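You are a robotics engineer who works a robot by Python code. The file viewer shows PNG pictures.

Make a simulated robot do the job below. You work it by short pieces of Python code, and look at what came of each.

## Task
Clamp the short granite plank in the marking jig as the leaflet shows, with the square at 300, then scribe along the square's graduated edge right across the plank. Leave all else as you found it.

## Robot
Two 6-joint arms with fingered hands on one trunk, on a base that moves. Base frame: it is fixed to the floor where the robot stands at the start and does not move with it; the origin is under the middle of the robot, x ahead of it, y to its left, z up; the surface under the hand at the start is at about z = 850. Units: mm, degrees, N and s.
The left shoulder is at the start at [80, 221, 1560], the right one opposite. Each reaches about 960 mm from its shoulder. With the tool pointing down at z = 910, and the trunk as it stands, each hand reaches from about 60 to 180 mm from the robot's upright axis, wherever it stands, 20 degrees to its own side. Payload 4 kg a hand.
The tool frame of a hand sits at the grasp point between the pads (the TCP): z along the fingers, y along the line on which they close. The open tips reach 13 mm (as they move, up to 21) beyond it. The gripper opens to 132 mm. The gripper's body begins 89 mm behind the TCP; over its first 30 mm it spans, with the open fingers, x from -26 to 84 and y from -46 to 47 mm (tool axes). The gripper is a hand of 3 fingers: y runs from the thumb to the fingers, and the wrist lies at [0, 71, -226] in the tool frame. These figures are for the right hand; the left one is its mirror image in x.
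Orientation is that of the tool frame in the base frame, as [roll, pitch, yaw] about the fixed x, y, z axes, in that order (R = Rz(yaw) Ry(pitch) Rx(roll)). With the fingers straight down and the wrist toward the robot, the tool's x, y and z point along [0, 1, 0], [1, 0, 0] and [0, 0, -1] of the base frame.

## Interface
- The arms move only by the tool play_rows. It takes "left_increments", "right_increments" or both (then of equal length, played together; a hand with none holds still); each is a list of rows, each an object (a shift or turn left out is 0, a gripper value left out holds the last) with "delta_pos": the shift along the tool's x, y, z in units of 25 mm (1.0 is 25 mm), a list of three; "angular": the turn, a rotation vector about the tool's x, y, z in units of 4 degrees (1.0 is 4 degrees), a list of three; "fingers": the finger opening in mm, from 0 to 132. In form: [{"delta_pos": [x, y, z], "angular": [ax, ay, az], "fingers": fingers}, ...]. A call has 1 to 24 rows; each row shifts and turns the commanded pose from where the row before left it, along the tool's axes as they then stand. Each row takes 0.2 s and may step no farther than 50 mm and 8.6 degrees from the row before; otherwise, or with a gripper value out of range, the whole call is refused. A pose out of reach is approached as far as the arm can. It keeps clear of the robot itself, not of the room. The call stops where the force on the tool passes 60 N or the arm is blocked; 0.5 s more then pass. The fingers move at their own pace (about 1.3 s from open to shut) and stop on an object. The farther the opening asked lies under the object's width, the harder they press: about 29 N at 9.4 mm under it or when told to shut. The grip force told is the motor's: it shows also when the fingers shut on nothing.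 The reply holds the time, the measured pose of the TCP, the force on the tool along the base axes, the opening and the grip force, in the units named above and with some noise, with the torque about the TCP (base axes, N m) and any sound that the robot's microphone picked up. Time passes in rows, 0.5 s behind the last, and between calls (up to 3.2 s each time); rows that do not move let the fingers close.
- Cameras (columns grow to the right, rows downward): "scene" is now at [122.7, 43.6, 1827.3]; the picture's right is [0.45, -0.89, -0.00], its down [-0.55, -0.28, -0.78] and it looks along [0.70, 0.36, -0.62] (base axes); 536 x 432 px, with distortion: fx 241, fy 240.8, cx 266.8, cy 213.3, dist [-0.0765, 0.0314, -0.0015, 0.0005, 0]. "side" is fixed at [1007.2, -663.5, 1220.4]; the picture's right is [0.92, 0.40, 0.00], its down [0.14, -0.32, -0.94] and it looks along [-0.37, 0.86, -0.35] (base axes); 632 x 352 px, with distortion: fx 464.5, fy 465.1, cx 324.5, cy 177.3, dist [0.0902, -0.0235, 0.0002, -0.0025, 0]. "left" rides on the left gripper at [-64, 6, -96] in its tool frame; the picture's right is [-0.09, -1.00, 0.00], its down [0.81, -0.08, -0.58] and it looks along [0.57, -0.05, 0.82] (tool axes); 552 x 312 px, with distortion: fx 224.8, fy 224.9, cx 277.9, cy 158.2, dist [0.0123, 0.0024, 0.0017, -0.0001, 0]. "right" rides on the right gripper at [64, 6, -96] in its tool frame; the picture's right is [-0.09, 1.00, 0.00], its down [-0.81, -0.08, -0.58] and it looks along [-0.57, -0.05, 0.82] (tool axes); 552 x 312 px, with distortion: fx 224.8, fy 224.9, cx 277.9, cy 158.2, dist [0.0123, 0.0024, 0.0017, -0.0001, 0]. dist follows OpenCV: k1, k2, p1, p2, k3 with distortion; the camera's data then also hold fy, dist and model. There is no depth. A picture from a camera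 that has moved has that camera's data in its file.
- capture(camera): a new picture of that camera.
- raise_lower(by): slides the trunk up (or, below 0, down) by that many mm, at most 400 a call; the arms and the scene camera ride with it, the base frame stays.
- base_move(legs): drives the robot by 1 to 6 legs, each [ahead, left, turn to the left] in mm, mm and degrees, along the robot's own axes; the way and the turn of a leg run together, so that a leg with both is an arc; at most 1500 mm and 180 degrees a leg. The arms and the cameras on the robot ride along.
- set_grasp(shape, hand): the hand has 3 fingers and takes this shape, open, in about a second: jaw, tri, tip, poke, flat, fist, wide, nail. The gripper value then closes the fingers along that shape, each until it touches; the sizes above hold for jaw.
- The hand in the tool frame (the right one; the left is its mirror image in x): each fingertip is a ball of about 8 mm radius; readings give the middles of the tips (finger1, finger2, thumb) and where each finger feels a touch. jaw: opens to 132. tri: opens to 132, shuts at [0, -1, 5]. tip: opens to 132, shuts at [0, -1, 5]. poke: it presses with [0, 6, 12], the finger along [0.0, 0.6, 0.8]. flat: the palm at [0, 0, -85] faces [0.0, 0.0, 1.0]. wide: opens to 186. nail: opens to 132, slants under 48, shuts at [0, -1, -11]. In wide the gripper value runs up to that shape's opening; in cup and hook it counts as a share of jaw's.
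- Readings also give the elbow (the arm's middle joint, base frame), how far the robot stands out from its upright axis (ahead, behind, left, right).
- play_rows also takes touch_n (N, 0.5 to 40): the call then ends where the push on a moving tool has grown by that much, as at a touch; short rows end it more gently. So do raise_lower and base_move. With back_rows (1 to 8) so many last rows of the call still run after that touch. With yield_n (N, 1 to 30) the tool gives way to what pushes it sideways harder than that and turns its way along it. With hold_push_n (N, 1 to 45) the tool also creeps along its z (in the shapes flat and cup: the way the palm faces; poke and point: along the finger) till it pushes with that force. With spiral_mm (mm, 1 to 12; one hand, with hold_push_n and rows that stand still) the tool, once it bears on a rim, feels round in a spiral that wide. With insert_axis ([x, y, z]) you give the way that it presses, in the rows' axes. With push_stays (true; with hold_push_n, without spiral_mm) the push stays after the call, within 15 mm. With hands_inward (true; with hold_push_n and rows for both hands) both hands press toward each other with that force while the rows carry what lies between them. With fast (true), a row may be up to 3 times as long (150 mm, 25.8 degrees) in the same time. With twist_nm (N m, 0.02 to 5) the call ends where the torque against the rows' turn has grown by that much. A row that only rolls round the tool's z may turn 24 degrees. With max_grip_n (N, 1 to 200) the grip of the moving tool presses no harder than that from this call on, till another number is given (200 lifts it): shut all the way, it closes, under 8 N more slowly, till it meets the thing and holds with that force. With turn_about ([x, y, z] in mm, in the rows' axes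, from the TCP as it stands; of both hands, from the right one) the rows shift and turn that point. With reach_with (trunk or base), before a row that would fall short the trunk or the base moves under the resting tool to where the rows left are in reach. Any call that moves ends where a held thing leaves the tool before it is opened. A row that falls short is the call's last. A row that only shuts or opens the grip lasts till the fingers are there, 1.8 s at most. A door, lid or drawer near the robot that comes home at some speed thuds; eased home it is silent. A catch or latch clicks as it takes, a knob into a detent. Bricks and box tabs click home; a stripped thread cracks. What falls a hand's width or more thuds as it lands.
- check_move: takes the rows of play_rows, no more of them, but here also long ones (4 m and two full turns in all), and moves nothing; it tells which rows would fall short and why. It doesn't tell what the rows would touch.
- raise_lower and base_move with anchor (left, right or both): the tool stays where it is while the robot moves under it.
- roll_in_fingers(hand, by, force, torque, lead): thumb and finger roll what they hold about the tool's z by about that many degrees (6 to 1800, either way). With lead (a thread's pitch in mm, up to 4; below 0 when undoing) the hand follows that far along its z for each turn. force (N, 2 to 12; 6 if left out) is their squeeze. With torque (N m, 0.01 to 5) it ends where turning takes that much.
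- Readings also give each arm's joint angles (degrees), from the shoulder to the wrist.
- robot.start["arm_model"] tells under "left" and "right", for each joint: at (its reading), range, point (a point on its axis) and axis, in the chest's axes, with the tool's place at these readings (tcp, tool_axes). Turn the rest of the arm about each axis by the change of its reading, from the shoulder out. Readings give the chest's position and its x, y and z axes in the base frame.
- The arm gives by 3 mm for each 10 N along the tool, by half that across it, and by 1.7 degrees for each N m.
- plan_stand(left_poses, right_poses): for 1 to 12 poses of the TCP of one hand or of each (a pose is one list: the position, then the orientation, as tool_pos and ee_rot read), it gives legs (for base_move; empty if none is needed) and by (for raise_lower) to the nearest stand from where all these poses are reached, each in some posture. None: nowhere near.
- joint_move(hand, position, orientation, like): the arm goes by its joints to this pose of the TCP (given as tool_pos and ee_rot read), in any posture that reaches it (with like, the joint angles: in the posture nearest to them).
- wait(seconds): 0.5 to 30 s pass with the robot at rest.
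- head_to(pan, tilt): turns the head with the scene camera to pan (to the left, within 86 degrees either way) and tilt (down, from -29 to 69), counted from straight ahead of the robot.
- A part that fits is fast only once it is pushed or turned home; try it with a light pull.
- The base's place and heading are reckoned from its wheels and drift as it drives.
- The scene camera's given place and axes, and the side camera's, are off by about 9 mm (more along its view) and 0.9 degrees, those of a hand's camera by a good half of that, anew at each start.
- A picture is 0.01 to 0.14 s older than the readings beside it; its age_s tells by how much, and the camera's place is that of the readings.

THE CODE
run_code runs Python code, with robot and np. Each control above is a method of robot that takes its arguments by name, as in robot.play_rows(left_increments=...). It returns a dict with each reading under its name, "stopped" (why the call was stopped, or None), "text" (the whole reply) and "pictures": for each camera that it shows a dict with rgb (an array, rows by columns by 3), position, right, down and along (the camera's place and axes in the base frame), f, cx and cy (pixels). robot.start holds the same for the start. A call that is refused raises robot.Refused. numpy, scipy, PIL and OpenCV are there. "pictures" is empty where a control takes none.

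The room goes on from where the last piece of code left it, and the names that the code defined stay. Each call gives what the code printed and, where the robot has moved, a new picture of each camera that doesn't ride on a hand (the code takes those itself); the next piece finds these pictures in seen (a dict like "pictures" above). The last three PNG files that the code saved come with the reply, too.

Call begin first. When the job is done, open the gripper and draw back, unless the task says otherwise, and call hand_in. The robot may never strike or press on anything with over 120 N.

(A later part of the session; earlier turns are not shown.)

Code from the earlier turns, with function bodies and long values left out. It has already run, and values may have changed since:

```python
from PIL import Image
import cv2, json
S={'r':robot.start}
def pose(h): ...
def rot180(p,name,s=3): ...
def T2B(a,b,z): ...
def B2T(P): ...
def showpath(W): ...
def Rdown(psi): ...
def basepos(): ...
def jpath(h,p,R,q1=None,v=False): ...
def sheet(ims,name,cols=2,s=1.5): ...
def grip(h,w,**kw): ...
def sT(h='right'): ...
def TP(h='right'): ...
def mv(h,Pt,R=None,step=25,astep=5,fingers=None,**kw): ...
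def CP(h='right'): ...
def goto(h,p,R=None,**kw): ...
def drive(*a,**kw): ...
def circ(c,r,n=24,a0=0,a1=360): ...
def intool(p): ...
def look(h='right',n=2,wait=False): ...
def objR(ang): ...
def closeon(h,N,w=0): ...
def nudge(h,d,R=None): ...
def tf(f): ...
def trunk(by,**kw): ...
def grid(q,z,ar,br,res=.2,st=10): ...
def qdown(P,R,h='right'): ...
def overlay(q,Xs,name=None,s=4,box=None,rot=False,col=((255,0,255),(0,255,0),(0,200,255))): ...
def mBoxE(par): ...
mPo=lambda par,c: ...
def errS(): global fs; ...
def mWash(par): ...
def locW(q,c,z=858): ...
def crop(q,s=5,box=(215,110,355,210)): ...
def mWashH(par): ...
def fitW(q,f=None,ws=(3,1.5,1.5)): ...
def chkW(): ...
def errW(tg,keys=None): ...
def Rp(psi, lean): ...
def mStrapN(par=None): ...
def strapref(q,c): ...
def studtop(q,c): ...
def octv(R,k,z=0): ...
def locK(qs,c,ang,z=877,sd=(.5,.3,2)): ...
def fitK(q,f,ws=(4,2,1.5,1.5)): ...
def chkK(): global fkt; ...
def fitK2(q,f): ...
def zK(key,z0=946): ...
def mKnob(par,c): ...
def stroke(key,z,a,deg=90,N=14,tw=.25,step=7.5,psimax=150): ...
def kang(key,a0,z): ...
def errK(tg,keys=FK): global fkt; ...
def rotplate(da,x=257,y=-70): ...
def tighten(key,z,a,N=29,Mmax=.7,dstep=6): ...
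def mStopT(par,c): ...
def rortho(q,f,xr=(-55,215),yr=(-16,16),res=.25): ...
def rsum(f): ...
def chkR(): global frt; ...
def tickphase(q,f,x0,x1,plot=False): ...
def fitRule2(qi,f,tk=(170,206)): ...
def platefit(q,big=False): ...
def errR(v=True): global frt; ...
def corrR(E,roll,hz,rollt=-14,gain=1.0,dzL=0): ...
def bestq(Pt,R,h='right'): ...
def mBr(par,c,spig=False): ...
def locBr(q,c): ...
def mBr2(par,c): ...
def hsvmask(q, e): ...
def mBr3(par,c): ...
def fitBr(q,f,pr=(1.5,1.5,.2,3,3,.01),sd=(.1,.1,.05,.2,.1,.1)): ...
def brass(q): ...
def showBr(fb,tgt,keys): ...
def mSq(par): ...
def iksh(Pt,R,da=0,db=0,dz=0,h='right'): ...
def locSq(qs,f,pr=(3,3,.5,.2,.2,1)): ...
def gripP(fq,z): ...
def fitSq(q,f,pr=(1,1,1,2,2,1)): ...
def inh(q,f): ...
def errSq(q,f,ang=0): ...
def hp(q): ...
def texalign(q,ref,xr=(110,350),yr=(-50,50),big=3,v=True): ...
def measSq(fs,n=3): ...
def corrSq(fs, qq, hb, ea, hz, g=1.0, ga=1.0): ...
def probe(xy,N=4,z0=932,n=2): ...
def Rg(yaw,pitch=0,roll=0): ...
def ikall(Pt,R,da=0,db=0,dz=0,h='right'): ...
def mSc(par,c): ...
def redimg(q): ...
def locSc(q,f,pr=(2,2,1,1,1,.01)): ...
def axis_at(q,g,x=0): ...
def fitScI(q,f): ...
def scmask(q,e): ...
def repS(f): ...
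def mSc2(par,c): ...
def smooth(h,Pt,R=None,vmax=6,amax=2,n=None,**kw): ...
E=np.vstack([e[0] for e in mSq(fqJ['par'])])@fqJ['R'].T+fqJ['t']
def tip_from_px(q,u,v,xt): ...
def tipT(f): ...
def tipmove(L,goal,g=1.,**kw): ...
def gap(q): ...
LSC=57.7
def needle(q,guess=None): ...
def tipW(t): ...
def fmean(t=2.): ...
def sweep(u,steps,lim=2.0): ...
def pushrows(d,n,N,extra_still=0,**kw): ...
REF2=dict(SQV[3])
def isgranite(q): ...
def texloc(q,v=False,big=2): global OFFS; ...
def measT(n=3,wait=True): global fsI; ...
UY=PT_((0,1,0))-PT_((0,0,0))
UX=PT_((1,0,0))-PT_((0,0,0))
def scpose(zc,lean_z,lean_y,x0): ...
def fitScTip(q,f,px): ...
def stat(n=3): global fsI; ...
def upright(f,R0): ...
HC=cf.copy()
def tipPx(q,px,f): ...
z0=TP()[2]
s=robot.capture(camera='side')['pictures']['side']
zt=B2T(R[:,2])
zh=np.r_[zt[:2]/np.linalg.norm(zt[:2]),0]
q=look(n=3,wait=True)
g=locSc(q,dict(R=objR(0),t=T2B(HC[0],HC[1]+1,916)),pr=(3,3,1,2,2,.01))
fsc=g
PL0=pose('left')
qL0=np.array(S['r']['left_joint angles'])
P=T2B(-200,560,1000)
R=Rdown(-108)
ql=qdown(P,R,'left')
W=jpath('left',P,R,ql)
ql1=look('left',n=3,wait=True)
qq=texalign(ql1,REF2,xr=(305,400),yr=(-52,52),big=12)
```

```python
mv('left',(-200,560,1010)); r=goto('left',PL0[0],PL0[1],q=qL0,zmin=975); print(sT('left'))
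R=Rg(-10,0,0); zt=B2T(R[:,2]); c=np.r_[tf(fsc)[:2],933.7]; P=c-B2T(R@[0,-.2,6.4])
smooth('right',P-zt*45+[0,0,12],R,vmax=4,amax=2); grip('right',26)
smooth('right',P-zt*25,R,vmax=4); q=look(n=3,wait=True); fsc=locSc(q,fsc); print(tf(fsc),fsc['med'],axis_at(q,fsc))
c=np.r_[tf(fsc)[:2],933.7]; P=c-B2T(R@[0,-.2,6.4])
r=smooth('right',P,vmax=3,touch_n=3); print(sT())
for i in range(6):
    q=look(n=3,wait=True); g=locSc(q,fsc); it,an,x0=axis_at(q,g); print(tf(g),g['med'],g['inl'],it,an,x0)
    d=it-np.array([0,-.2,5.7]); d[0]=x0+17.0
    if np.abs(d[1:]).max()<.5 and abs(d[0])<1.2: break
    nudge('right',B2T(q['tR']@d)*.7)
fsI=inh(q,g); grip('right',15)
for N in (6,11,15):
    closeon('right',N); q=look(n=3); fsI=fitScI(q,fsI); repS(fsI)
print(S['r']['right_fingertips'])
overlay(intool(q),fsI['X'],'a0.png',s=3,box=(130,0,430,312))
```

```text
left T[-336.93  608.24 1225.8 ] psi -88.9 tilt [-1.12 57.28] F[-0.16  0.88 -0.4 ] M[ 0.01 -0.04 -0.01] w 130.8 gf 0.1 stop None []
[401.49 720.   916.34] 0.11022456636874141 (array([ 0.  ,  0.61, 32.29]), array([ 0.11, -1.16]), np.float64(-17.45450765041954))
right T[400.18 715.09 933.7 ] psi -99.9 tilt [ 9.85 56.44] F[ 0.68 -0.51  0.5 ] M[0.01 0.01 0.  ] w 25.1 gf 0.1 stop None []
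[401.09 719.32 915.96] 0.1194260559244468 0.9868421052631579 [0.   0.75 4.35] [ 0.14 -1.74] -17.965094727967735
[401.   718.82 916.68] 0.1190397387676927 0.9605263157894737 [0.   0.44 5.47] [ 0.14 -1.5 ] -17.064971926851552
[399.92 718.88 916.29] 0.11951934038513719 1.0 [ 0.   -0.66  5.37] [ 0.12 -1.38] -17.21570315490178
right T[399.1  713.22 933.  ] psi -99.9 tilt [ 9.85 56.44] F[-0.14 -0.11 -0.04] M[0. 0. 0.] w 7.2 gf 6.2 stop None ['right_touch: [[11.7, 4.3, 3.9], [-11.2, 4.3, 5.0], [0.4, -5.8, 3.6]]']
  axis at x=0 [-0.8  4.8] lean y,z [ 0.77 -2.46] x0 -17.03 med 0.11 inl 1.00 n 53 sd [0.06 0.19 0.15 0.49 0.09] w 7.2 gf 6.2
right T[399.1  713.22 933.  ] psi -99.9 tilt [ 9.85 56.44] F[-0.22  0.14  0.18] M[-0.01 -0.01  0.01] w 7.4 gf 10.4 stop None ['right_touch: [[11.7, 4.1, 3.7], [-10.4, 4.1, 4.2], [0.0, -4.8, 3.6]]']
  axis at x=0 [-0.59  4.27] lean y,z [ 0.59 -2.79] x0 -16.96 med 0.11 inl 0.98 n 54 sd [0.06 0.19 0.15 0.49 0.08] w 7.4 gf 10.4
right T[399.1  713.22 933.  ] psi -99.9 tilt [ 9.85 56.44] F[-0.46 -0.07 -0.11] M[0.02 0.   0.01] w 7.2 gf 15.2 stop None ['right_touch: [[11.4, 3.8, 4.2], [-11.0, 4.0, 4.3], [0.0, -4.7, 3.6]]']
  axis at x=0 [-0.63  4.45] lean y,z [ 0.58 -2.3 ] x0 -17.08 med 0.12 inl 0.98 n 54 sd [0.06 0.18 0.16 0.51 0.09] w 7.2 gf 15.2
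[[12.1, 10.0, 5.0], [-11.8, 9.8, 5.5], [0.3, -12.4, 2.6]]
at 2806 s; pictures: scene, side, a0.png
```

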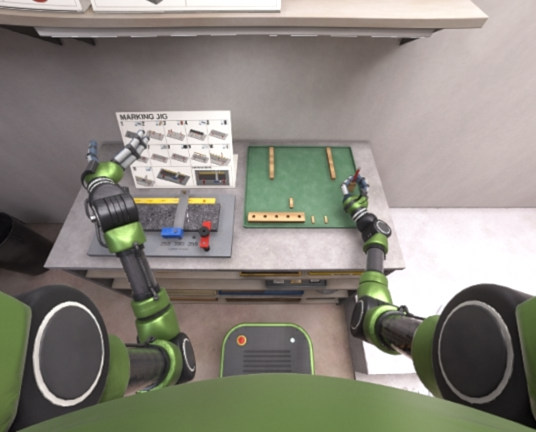

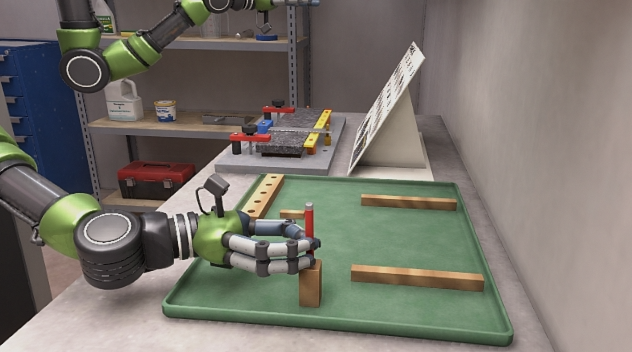

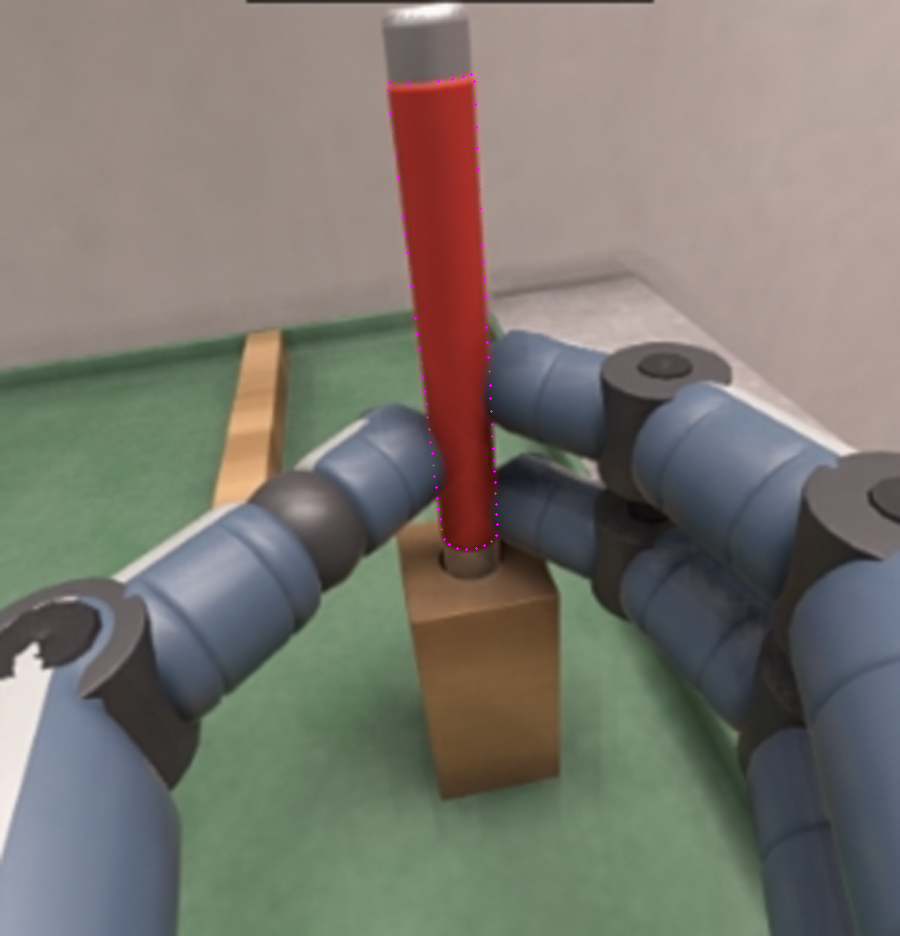

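```python
a0,b0,_=basepos(); RS=Rg(-90,13,-15)
print([[o for o in ikall((-222,b,z),RS,-765-a0,0-b0,-80) if o[0][5]<0] for b,z in ((570,1040),(515,981),(635,981))])
smooth('right',CP()+[0,0,50],vmax=3.5,touch_n=6); print(sT())
smooth('right',CP()+[0,0,60],vmax=4); q=stat()
smooth('right',(450,610,1060),Rg(-30,5,-5),vmax=8,amax=2); q=stat()
trunk(-80,anchor='right')
drive(-150,10,touch_n=15); a0,b0,_=basepos()
smooth('right',(a0+445,b0+575,1055),Rg(-60,9,-10),vmax=5,amax=2); print(sT(),S['r']['right_joint angles'])
smooth('right',(a0+510,b0+575,1050),RS,vmax=5,amax=2); q=stat(); print(sT(),S['r']['right_joint angles'])
qcal=q; Image.fromarray(cv2.resize(q['rgb'][215:260,275:310],None,fx=20,fy=20,interpolation=cv2.INTER_CUBIC)).save('a1.png')
Image.fromarray(q['rgb']).resize((1104,624),Image.LANCZOS).save('a0.png')
```

```text
[[([14, 11, 0, 104, -41, -56, 126], 31.1)], [([16, 1, 0, 106, -43, -49, 131], 28.9)], [([12, 18, 0, 83, -49, -48, 139], 32.8)]]
right T[401.08 711.8  982.8 ] psi -99.9 tilt [ 9.85 56.44] F[-0.49  0.46 -0.5 ] M[-0.03  0.01 -0.01] w 7.2 gf 14.9 stop None ['right_touch: [[11.9, 3.7, 4.2], [-11.6, 4.0, 3.9], [0.9, -5.0, 4.2]]']
  axis at x=0 [-0.99  4.42] lean y,z [ 0.41 -2.27] x0 -17.12 med 0.09 inl 0.94 n 54 sd [0.06 0.18 0.15 0.5  0.08] w 6.8 gf 14.6
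    touch [[11.7, 4.2, 4.1], [-11.4, 3.7, 4.4], [-0.7, -6.6, 3.9]] F [ 0.2   0.4  -0.34]
  axis at x=0 [-0.92  4.64] lean y,z [ 0.36 -1.78] x0 -17.25 med 0.11 inl 0.94 n 54 sd [0.06 0.18 0.15 0.51 0.08] w 6.8 gf 15.3
    touch [[12.2, 4.5, 3.7], [-11.4, 3.6, 4.5], [-0.1, -6.0, 4.3]] F [-0.15  0.14 -0.81]
trunk 1360.4 None ['right_touch: [[12.3, 4.3, 4.6], [-11.0, 3.8, 4.3], [-0.1, -6.3, 3.3]]']
base [-148.4   16.1   -0.1] None []
right T[ 296.55  590.6  1056.8 ] psi -148.1 tilt [48.85 28.59] F[ 0.57 -0.9  -0.7 ] M[0.01 0.03 0.  ] w 6.8 gf 14.9 stop None ['right_touch: [[11.9, 3.6, 4.4], [-12.1, 3.7, 4.7], [-0.2, -5.7, 4.6]]'] [12.1, -4.6, 0.0, 121.6, -10.4, -40.6, 97.8]
  axis at x=0 [-0.57  4.31] lean y,z [ 0.18 -2.19] x0 -17.21 med 0.14 inl 0.87 n 54 sd [0.06 0.19 0.16 0.54 0.09] w 7.0 gf 15.2
    touch [[11.3, 3.2, 4.5], [-11.3, 3.8, 4.2], [0.3, -5.6, 4.5]] F [-0.04  0.07 -0.73]
right T[ 360.14  591.89 1051.9 ] psi -176.7 tilt [55.91 -0.08] F[-0.04  0.07 -0.73] M[-0.02 -0.02 -0.01] w 7.0 gf 15.2 stop None ['right_touch: [[11.3, 3.2, 4.5], [-11.3, 3.8, 4.2], [0.3, -5.6, 4.5]]'] [9.5, 11.2, 0.0, 105.8, -43.7, -60.0, 127.6]
at 2840 s; pictures: scene, side, a1.png, a0.png
```

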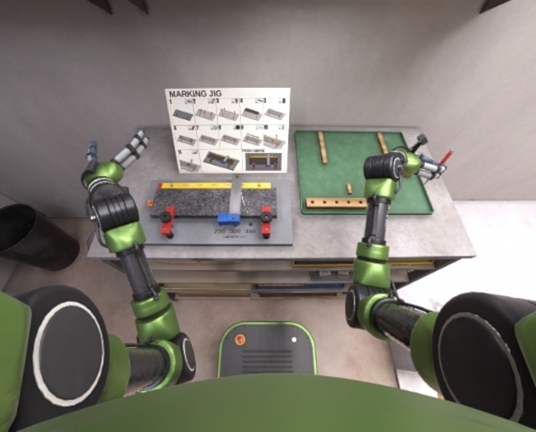

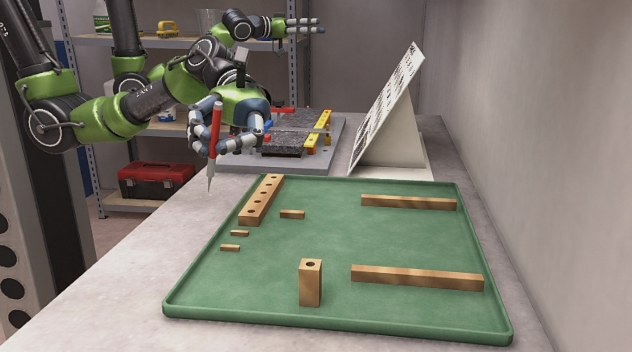

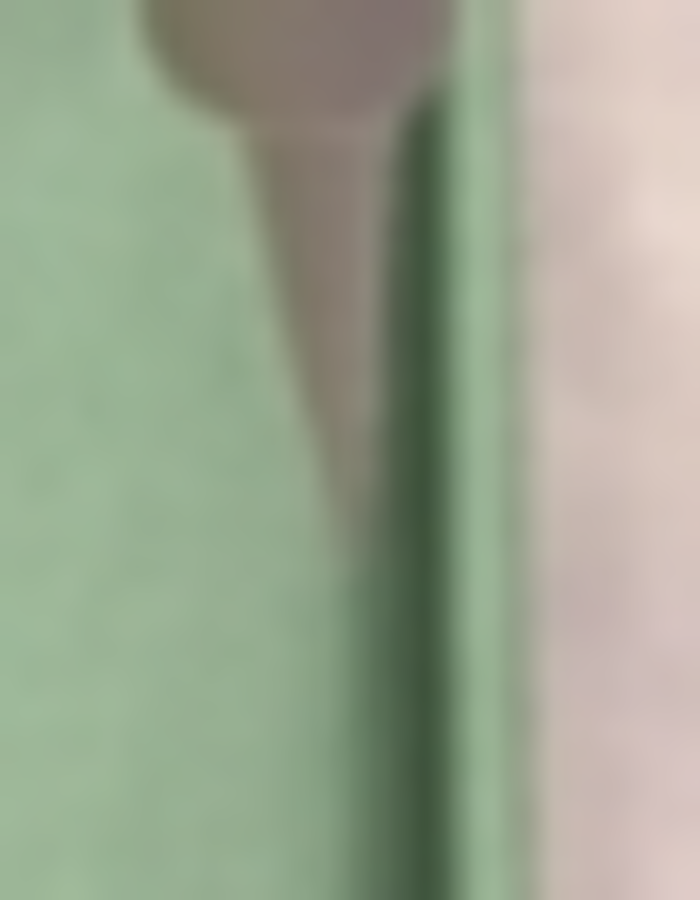

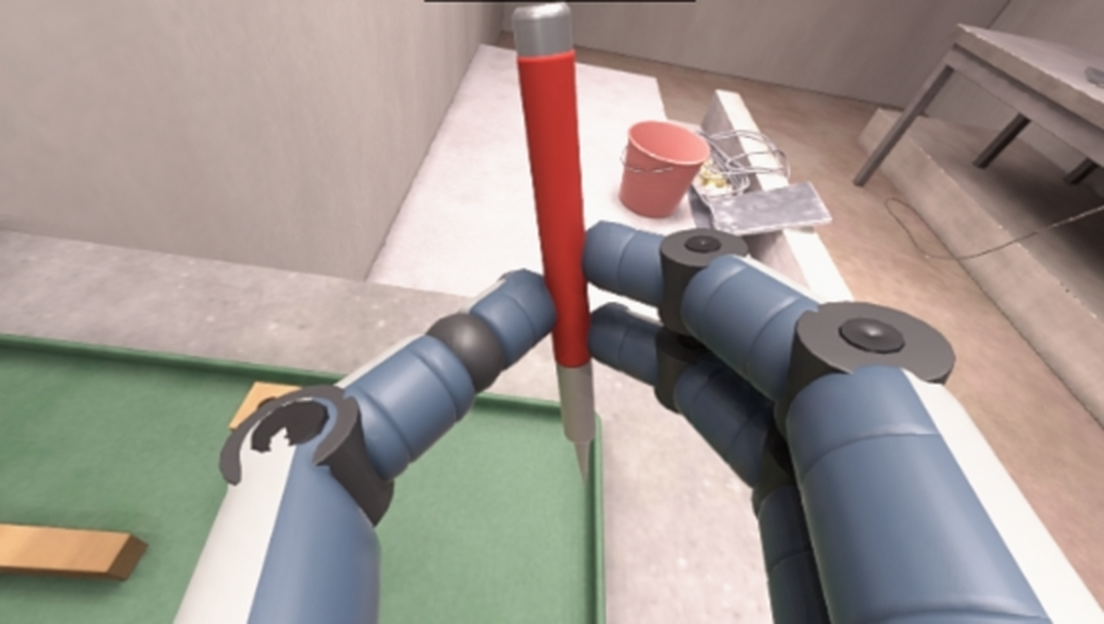

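```python
F0=fitScI(qcal,fsI); TIP0=tip_from_px(qcal,292.1,243.0,F0['t'][0]-LSC); print(TIP0)
drive(-740,0,touch_n=15); q=stat(); print(sT())
S['scr']=True
smooth('right',(-215,610,1012),RS,vmax=4); q=stat(); print(sT(),S['r']['right_joint angles'])
qq=texalign(q,REF2,xr=(305,400),yr=(-52,52),big=16); OFFS=np.r_[qq['corr'][:2],0]
overlay(qq,[E],'a0.png',s=2,box=(0,0,552,312))
ims=[]
L,xe,qq,im=measT(); 
```

```text
[-74.89  -1.07   3.74]
base [-742.5    1.1   -0.4] None []
  axis at x=0 [-0.68  4.68] lean y,z [ 0.8  -0.68] x0 -17.31 med 0.11 inl 0.85 n 48 sd [0.07 0.17 0.15 0.54 0.09] w 6.5 gf 15.2
    touch [[11.4, 4.5, 5.0], [-10.7, 4.2, 3.6], [0.5, -4.9, 4.2]] F [ 0.15 -0.1  -0.36]
right T[-228.38  575.77 1051.1 ] psi -176.9 tilt [55.9  -0.29] F[ 0.15 -0.1  -0.36] M[-0.   -0.01  0.01] w 6.5 gf 15.2 stop None ['right_touch: [[11.4, 4.5, 5.0], [-10.7, 4.2, 3.6], [0.5, -4.9, 4.2]]']
  axis at x=0 [-0.8   4.12] lean y,z [ 0.4  -2.58] x0 -17.10 med 0.12 inl 0.94 n 53 sd [0.07 0.19 0.15 0.49 0.09] w 7.0 gf 15.2
    touch [[11.6, 3.3, 3.5], [-11.2, 3.6, 3.9], [0.0, -5.5, 4.0]] F [ 0.48 -0.03 -0.78]
right T[-215.15  610.55 1012.9 ] psi -176.7 tilt [55.83 -0.11] F[ 0.48 -0.03 -0.78] M[ 0.03 -0.03 -0.03] w 7.0 gf 15.2 stop None ['right_touch: [[11.6, 3.3, 3.5], [-11.2, 3.6, 3.9], [0.0, -5.5, 4.0]]'] [10.6, 14.6, 0.0, 94.5, -46.0, -53.4, 133.4]
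  tex [  4.25 -12.75  -0.01   0.    -0.02   0.02] n 2259 ncc 0.78
tip [315.27  28.79 941.11] edge 299.02 (31) dy -0.38 x0 -17.07 leanz -2.8 ncc 0.88 F [-0.27 -0.12 -0.49] TCP [-215.18  610.45 1012.9 ]
at 2858 s; pictures: scene, side, a0.png
```

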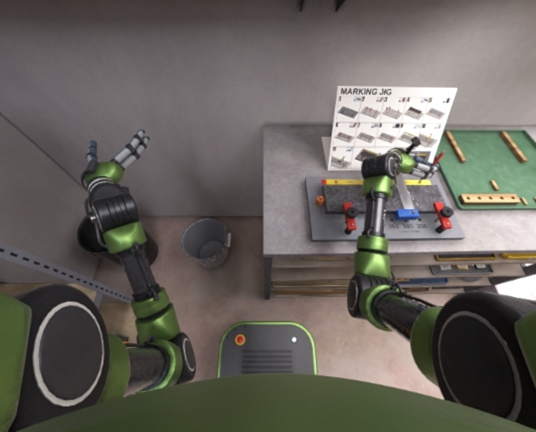

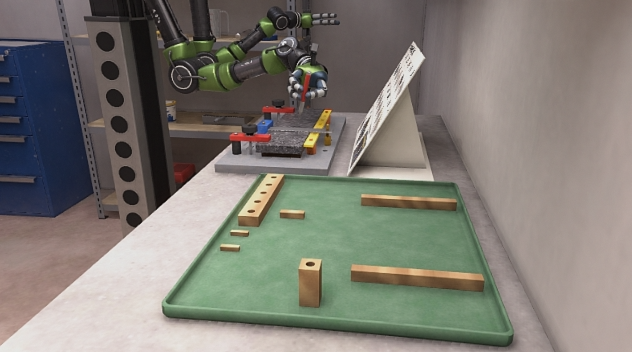

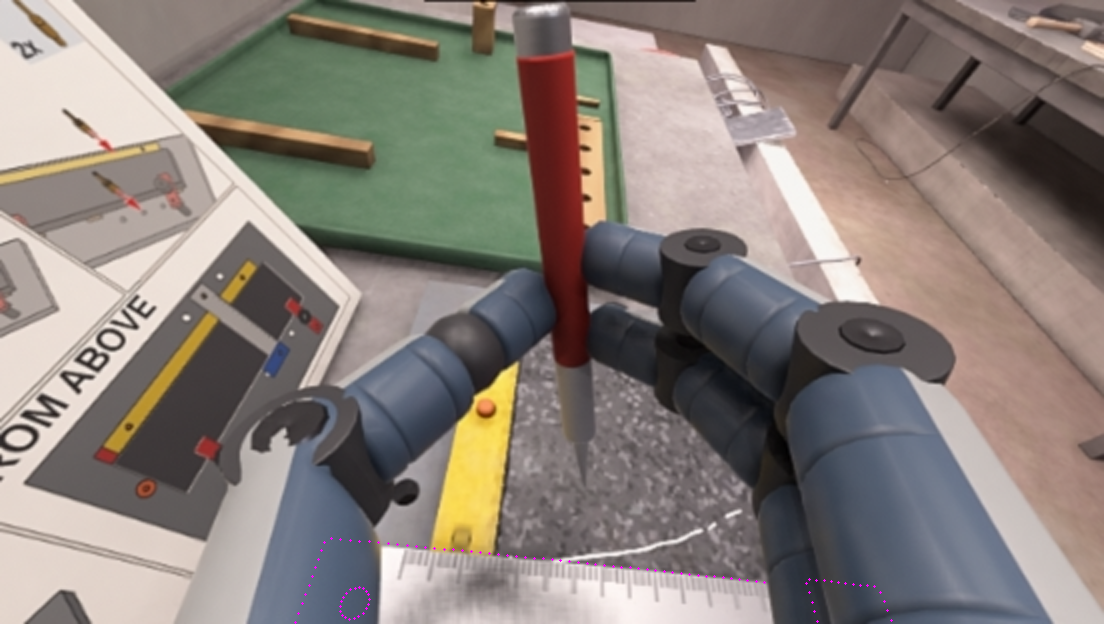

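```python
ims=[]
tipmove(L,(303,52,918),vmax=3); L,xe,qq,im=measT()
tipmove(L,(xe+1.6,52.8,912.5),vmax=2); L,xe,qq,im=measT(); ims.append(im)
tipmove(L,(xe+1.2,52.8,909.8),vmax=1.5); L,xe,qq,im=measT(); ims.append(im)
sheet(ims,'a0.png',2,1.2)
```

```text
tip [303.98  51.95 918.  ] edge 299.08 (25) dy -0.41 x0 -17.01 leanz -2.5 ncc 0.82 F [ 0.01 -0.11 -0.52] TCP [-225.92  633.35  989.2 ]
tip [300.92  53.08 912.72] edge 299.16 (24) dy -0.59 x0 -17.13 leanz -2.5 ncc 0.88 F [ 0.19  0.02 -0.47] TCP [-230.72  634.77  984.5 ]
tip [301.52  52.92 908.28] edge 299.33 (25) dy -0.53 x0 -17.13 leanz -2.5 ncc 0.88 F [ 0.35  0.18 -0.67] TCP [-230.28  635.89  980.5 ]
at 2866 s; pictures: scene, side, a0.png
```

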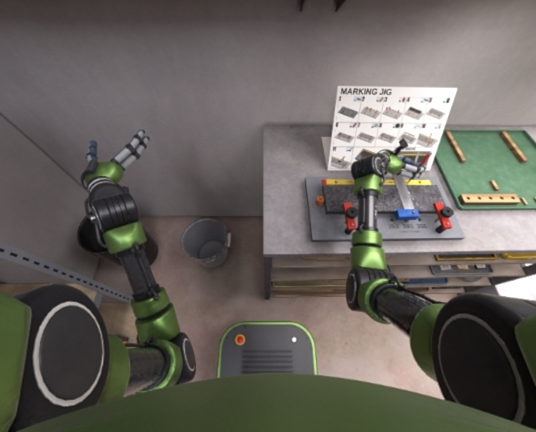

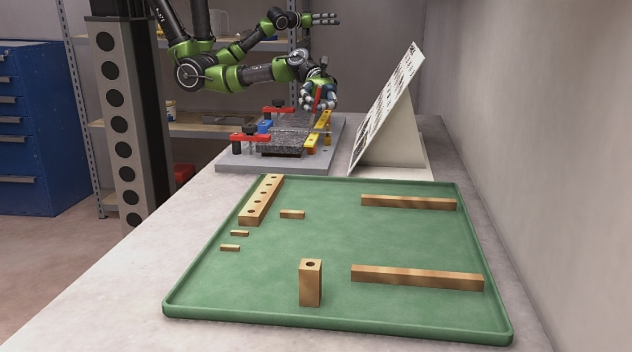

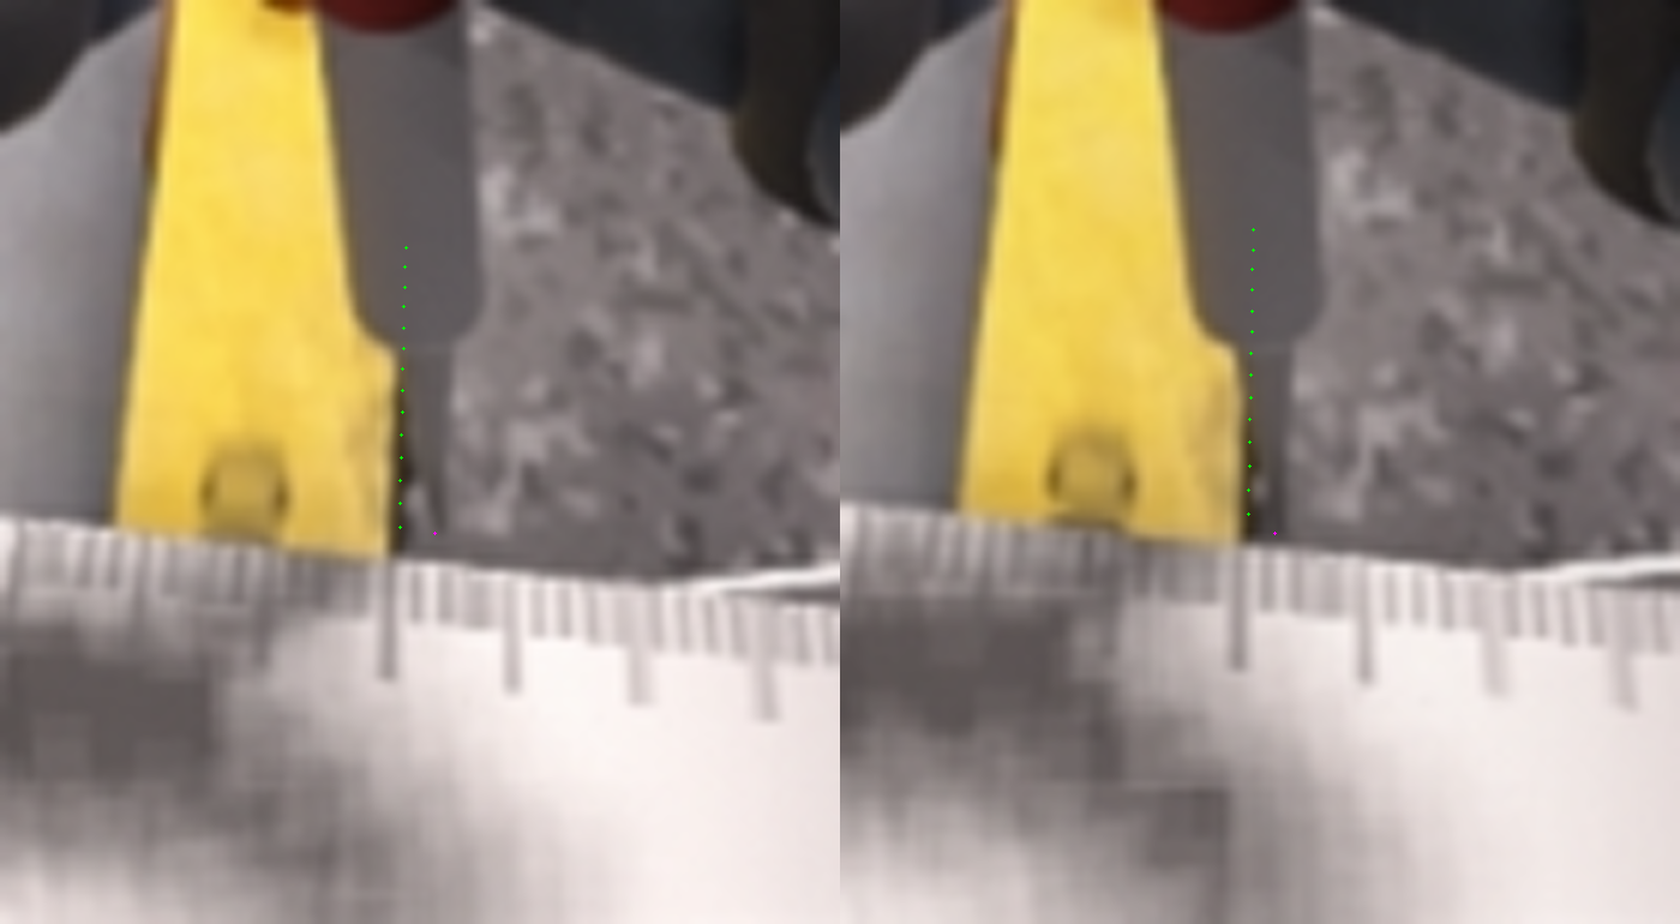

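```python
ims=[]
tipmove(L,(xe+.5,53.4,909.2),vmax=1.); L,xe,qq,im=measT(); ims.append(im)
if L[0]-xe>1.3: tipmove(L,(xe+.5,53.4,909.2),vmax=1.); L,xe,qq,im=measT()
r=pushrows((0,0,0),1,3.0,8); L,xe,qq,im=measT(); ims.append(im)
sheet(ims,'a0.png',2,1.2); print(sT()); print(S['r']['right_fingertips'])
```

```text
tip [298.79  53.73 909.95] edge 299.07 (24) dy -0.85 x0 -17.06 leanz -2.8 ncc 0.86 F [-0.22 -0.25 -0.74] TCP [-232.15  635.92  981.5 ]
tip [298.88  53.39 907.77] edge 298.61 (24) dy 0.25 x0 -16.91 leanz -1.8 ncc 0.83 F [0.67 0.7  2.63] TCP [-233.26  637.09  980.2 ]
right T[-233.26  637.09  980.2 ] psi -176.7 tilt [55.84 -0.11] F[0.67 0.7  2.63] M[-0.03  0.01 -0.03] w 6.4 gf 15.3 stop None ['right_touch: [[10.8, 3.8, 4.2], [-11.8, 4.2, 4.3], [0.4, -6.4, 3.9]]']
[[12.4, 9.8, 5.0], [-12.3, 9.8, 5.0], [-0.5, -12.3, 2.6]]
at 2870 s; pictures: scene, side, a0.png
```

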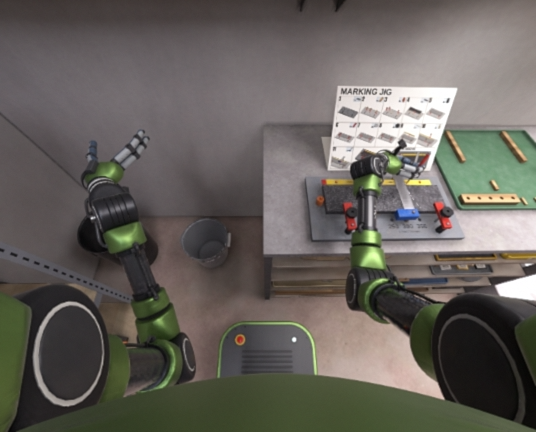

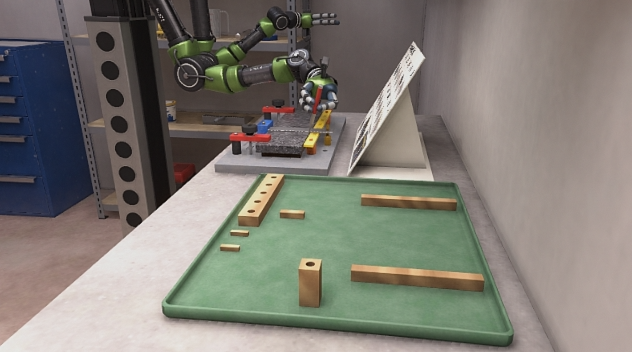

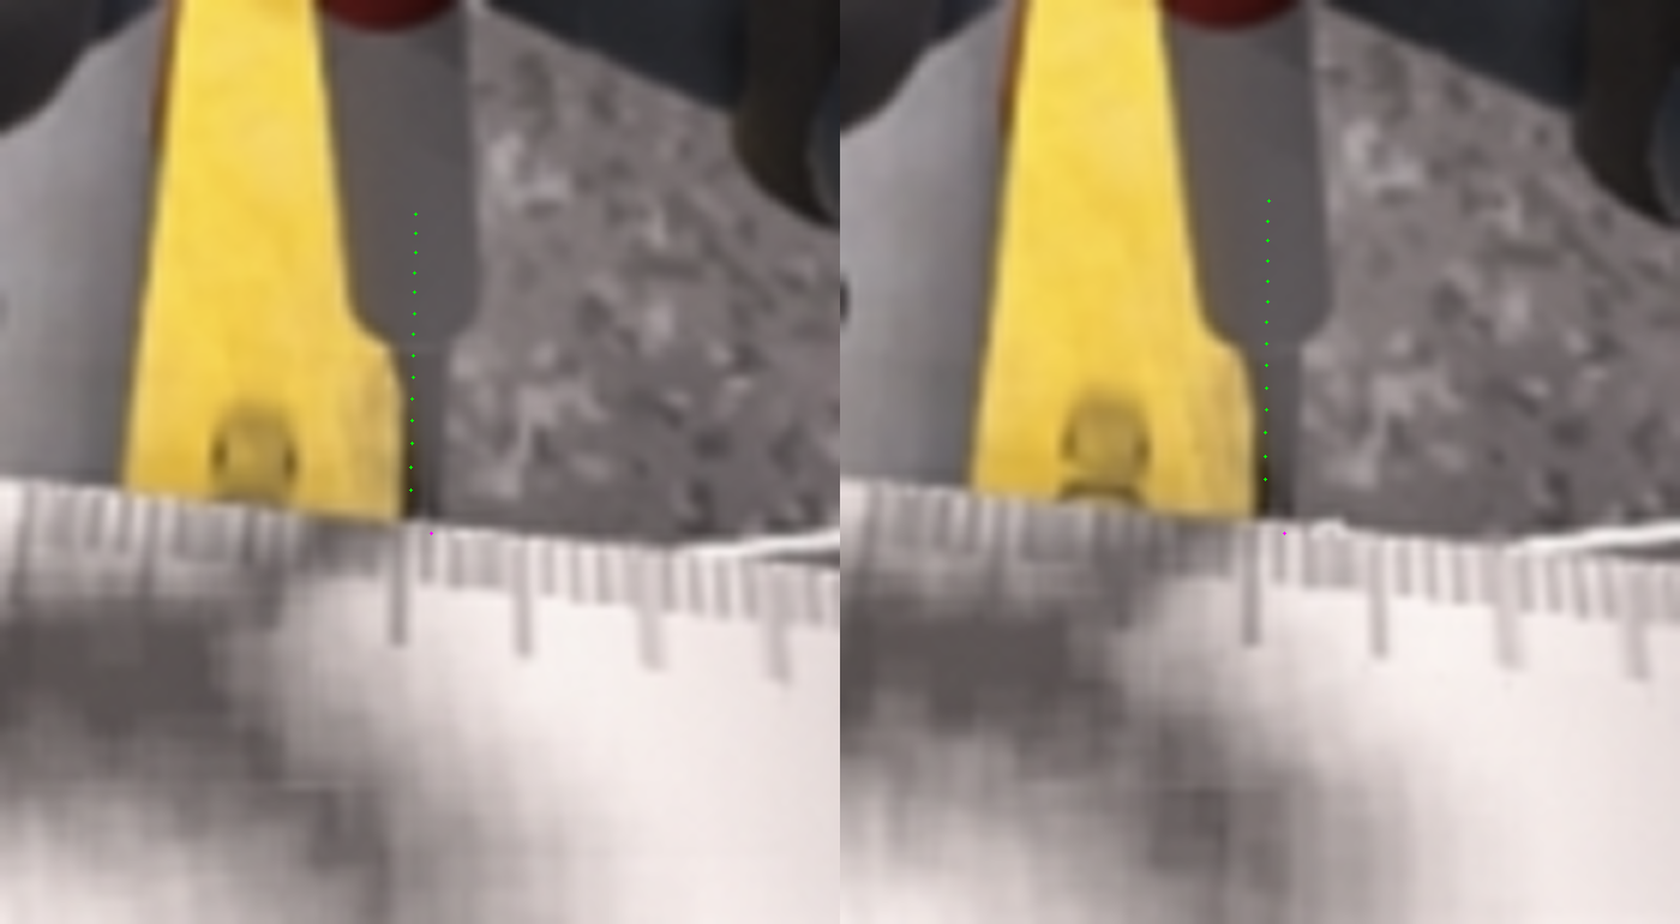

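```python
import inspect
L,xe,qq,im=measT()
print(L,xe)
sheet([im],'a0.png',1,1.6)
```

```text
tip [298.65  53.35 907.85] edge 298.36 (24) dy 0.24 x0 -16.87 leanz -1.9 ncc 0.83 F [0.85 0.47 2.63] TCP [-233.26  637.09  980.1 ]
[298.65  53.35 907.85] 298.3613678175756
at 2870 s; pictures: scene, side, a0.png
```

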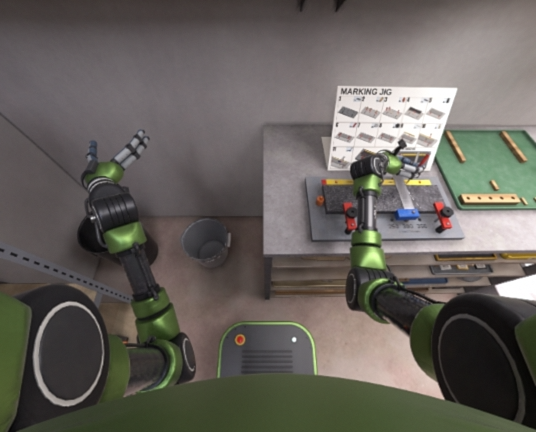

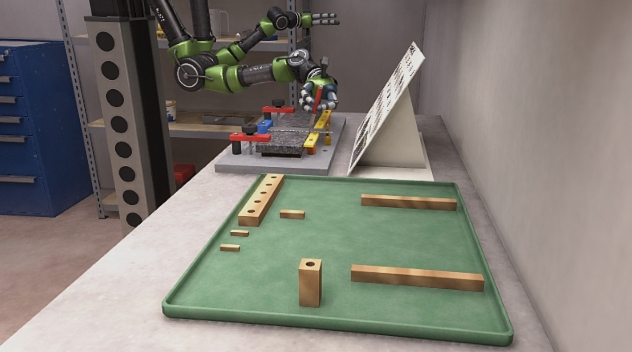

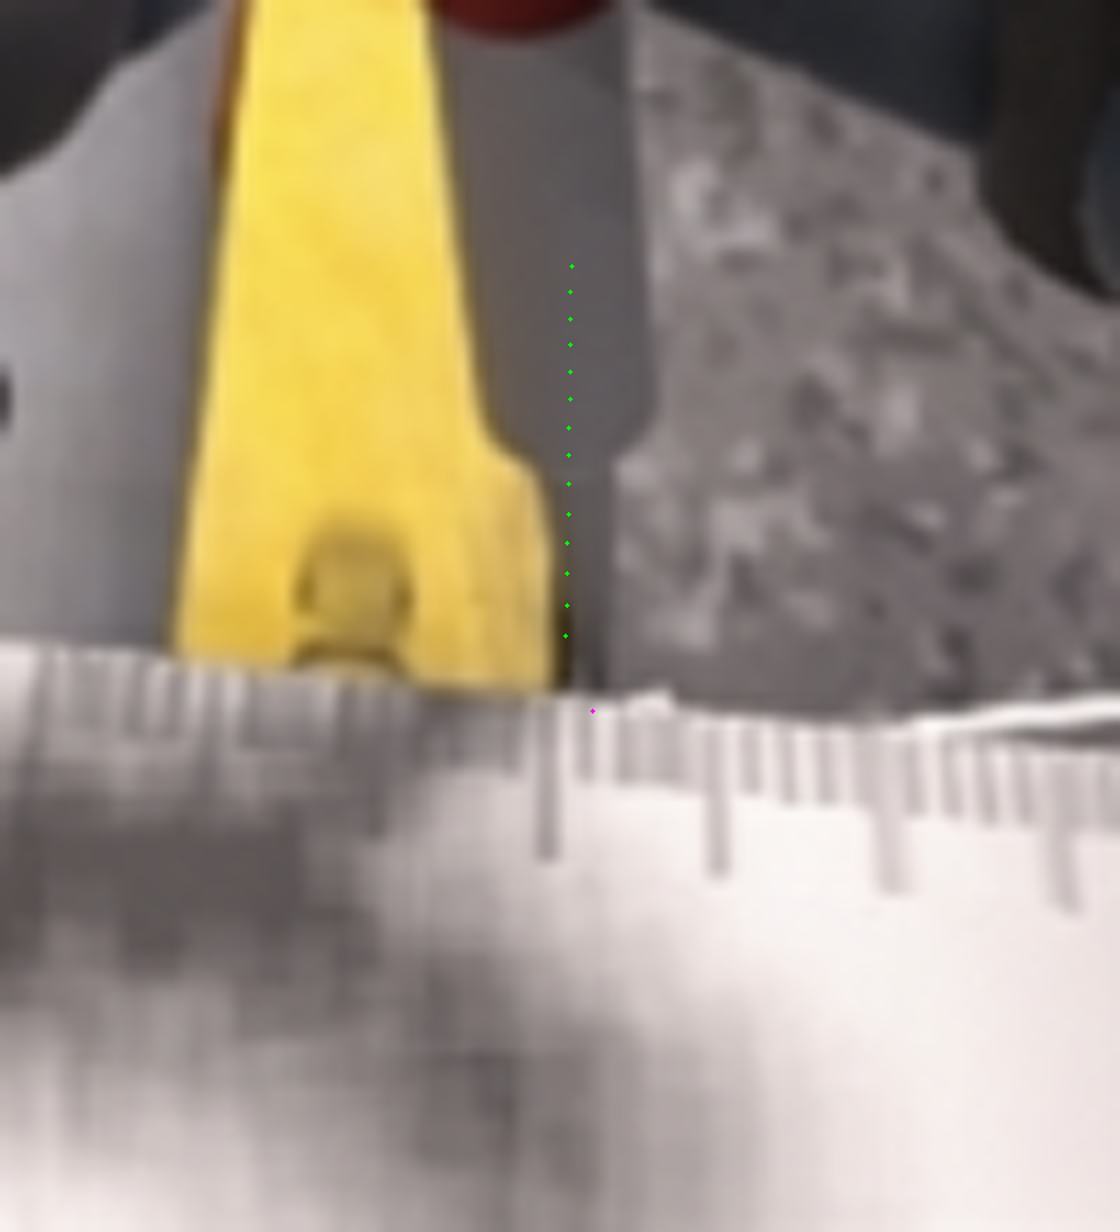

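```python
r=pushrows((0,0,0),2,4,0)
r=pushrows(-UY*8,8,4,2)
print(r['stopped'])
L,xe,qq,im=measT()
sheet([im],'a0.png',1,1.0)
```

```text
None
tip [298.8   51.8  906.66] edge 298.40 (25) dy -5.99 x0 -17.22 leanz 1.9 ncc 0.76 F [1.28 1.76 4.68] TCP [-232.85  627.58  979.6 ]
at 2874 s; pictures: scene, side, a0.png
```

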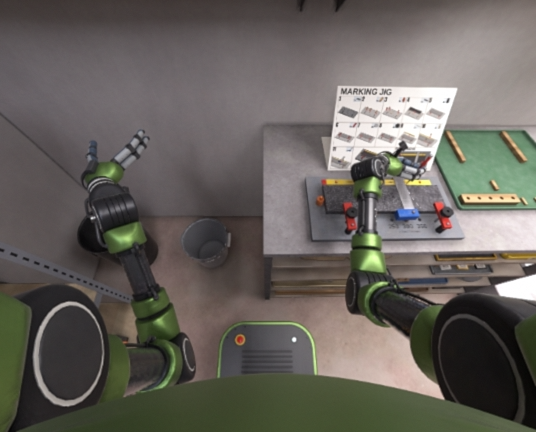

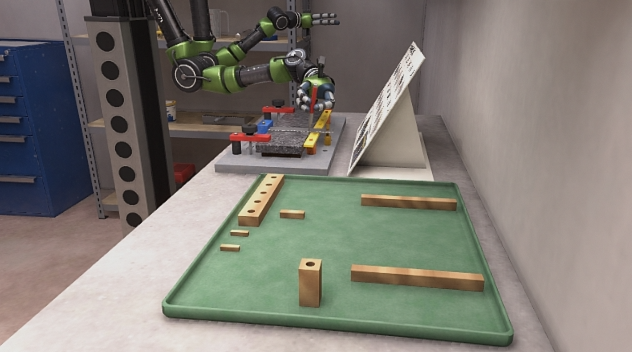

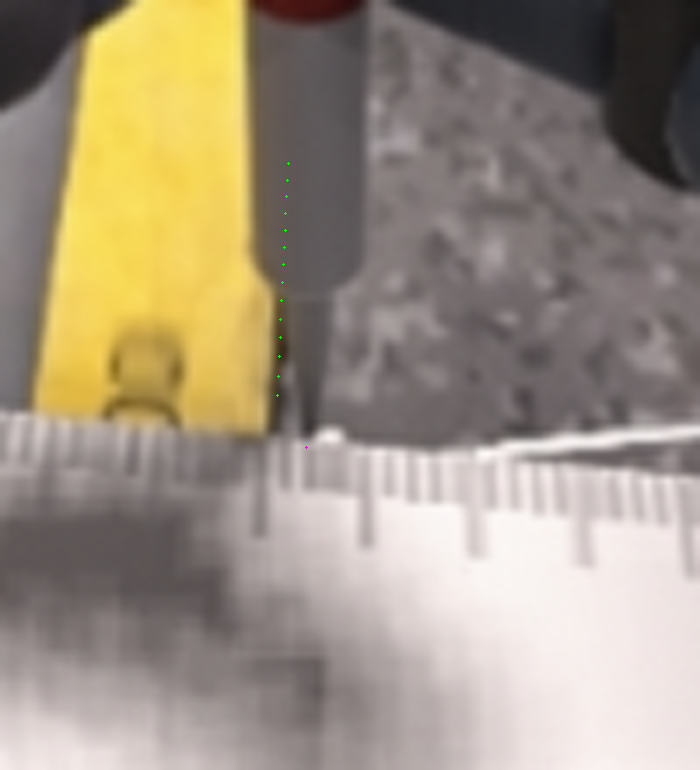

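```python
r=pushrows(-UY*7,7,4,2)
print(r['stopped'], r.get('right_touch'))
L,xe,qq,im=measT(); repS(fsI)
sheet([im,overlay(qq,[],s=2,box=(100,20,480,312))],'a0.png',2,1.0)
```

```text
None [[11.9, 5.7, 4.7], [-11.5, 2.7, 4.2], [0.2, -5.8, 4.3]]
tip [298.82  43.34 907.  ] edge 298.73 (29) dy -5.20 x0 -16.77 leanz -1.6 ncc 0.72 F [0.73 1.32 2.92] TCP [-231.96  621.06  980.3 ]
  axis at x=0 [-0.89  4.23] lean y,z [ 3.93 -1.62] x0 -16.77 med 0.11 inl 0.92 n 53 sd [0.07 0.18 0.14 0.51 0.1 ] w 7.3 gf 15.1
Traceback (most recent call last):
  File "code319", line 4, in <module>
    sheet([im,overlay(qq,[],s=2,box=(100,20,480,312))],'a0.png',2,1.0)
              ~~~~~~~^^^^^^^^^^^^^^^^^^^^^^^^^^^^^^^^
  File "code146", line 6, in overlay
    al=np.vstack(uvs)
ValueError: need at least one array to concatenate
at 2876 s; pictures: scene, side
```

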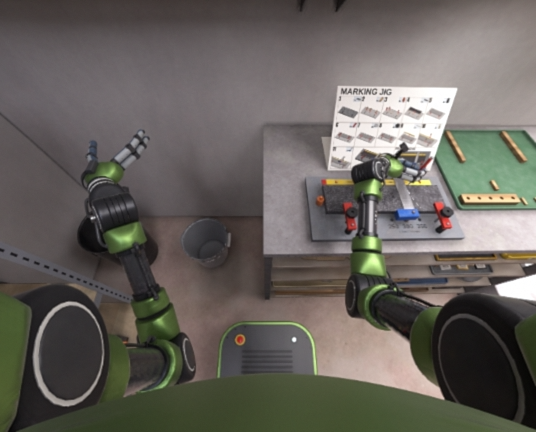

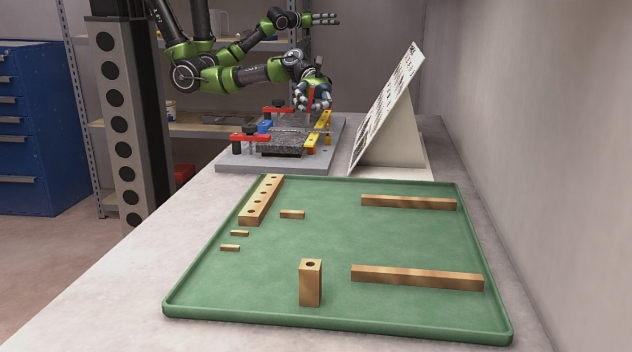

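```python
sheet([im],'a0.png',1,1.0)
```

```text
at 2876 s; pictures: a0.png
```

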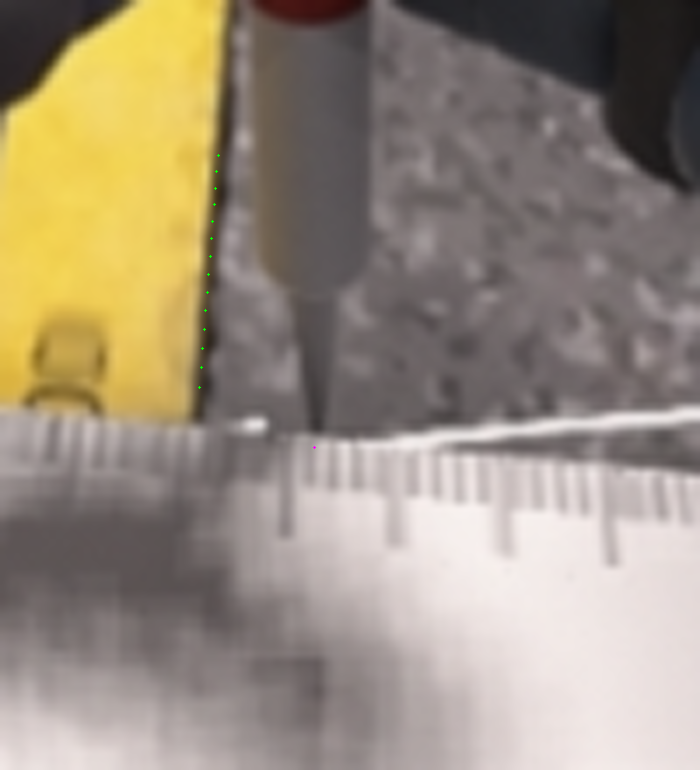

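```python
r=pushrows(-UY*10,10,4,2)
print(r['stopped'], r.get('right_touch'))
L,xe,qq,im=measT(); repS(fsI)
sheet([im],'a0.png',1,1.0)
```

```text
None [[11.7, 4.8, 3.8], [-10.5, 4.1, 3.2], [-0.4, -5.9, 4.6]]
tip [298.8   28.46 907.27] edge 298.56 (31) dy -1.06 x0 -16.81 leanz -1.6 ncc 0.76 F [0.32 0.54 3.04] TCP [-231.39  610.67  979.6 ]
  axis at x=0 [-0.97  4.48] lean y,z [ 0.69 -1.63] x0 -16.81 med 0.13 inl 0.94 n 52 sd [0.08 0.22 0.15 0.53 0.09] w 6.7 gf 15.1
at 2879 s; pictures: scene, side, a0.png
```

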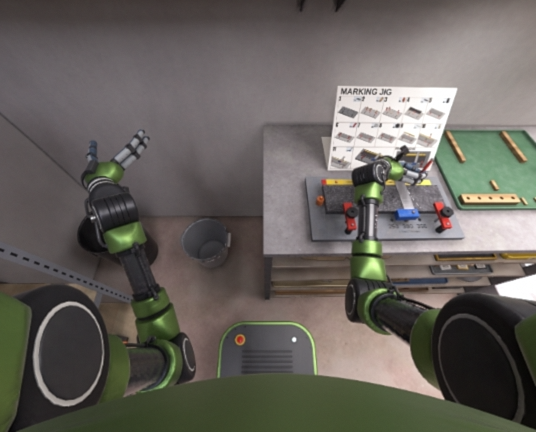

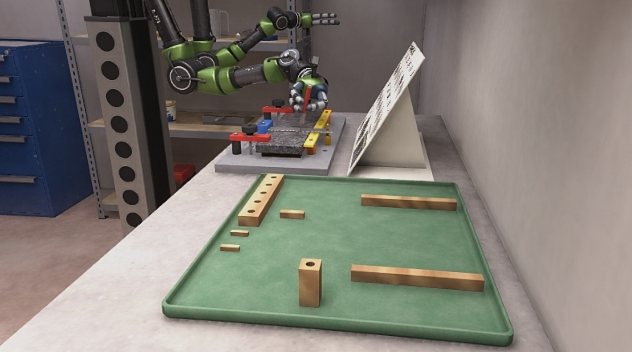

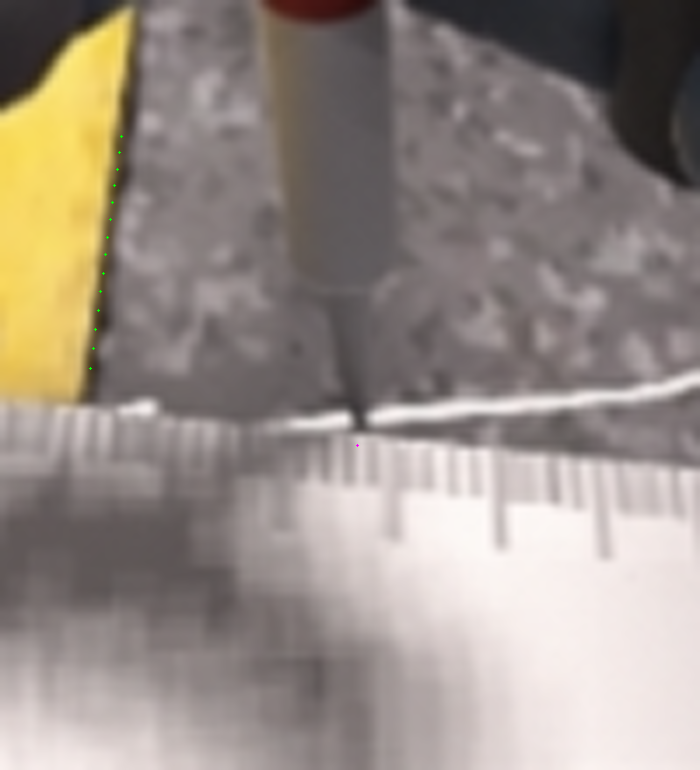

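```python
r=pushrows(-UY*11-UX*0.5,10,4.5,2)
print(r['stopped'], r.get('right_touch'))
L,xe,qq,im=measT(); repS(fsI)
sheet([im],'a0.png',1,1.0)
```

```text
None [[12.1, 4.8, 3.7], [-11.6, 2.8, 4.5], [-0.2, -6.3, 3.9]]
tip [296.78  22.17 907.73] edge 298.19 (31) dy -5.87 x0 -16.44 leanz -2.9 ncc 0.75 F [1.39 1.62 4.2 ] TCP [-233.25  599.12  981.3 ]
  axis at x=0 [-1.01  4.18] lean y,z [ 4.51 -2.9 ] x0 -16.44 med 0.12 inl 0.94 n 53 sd [0.06 0.19 0.16 0.5  0.1 ] w 7.0 gf 14.8
at 2882 s; pictures: scene, side, a0.png
```

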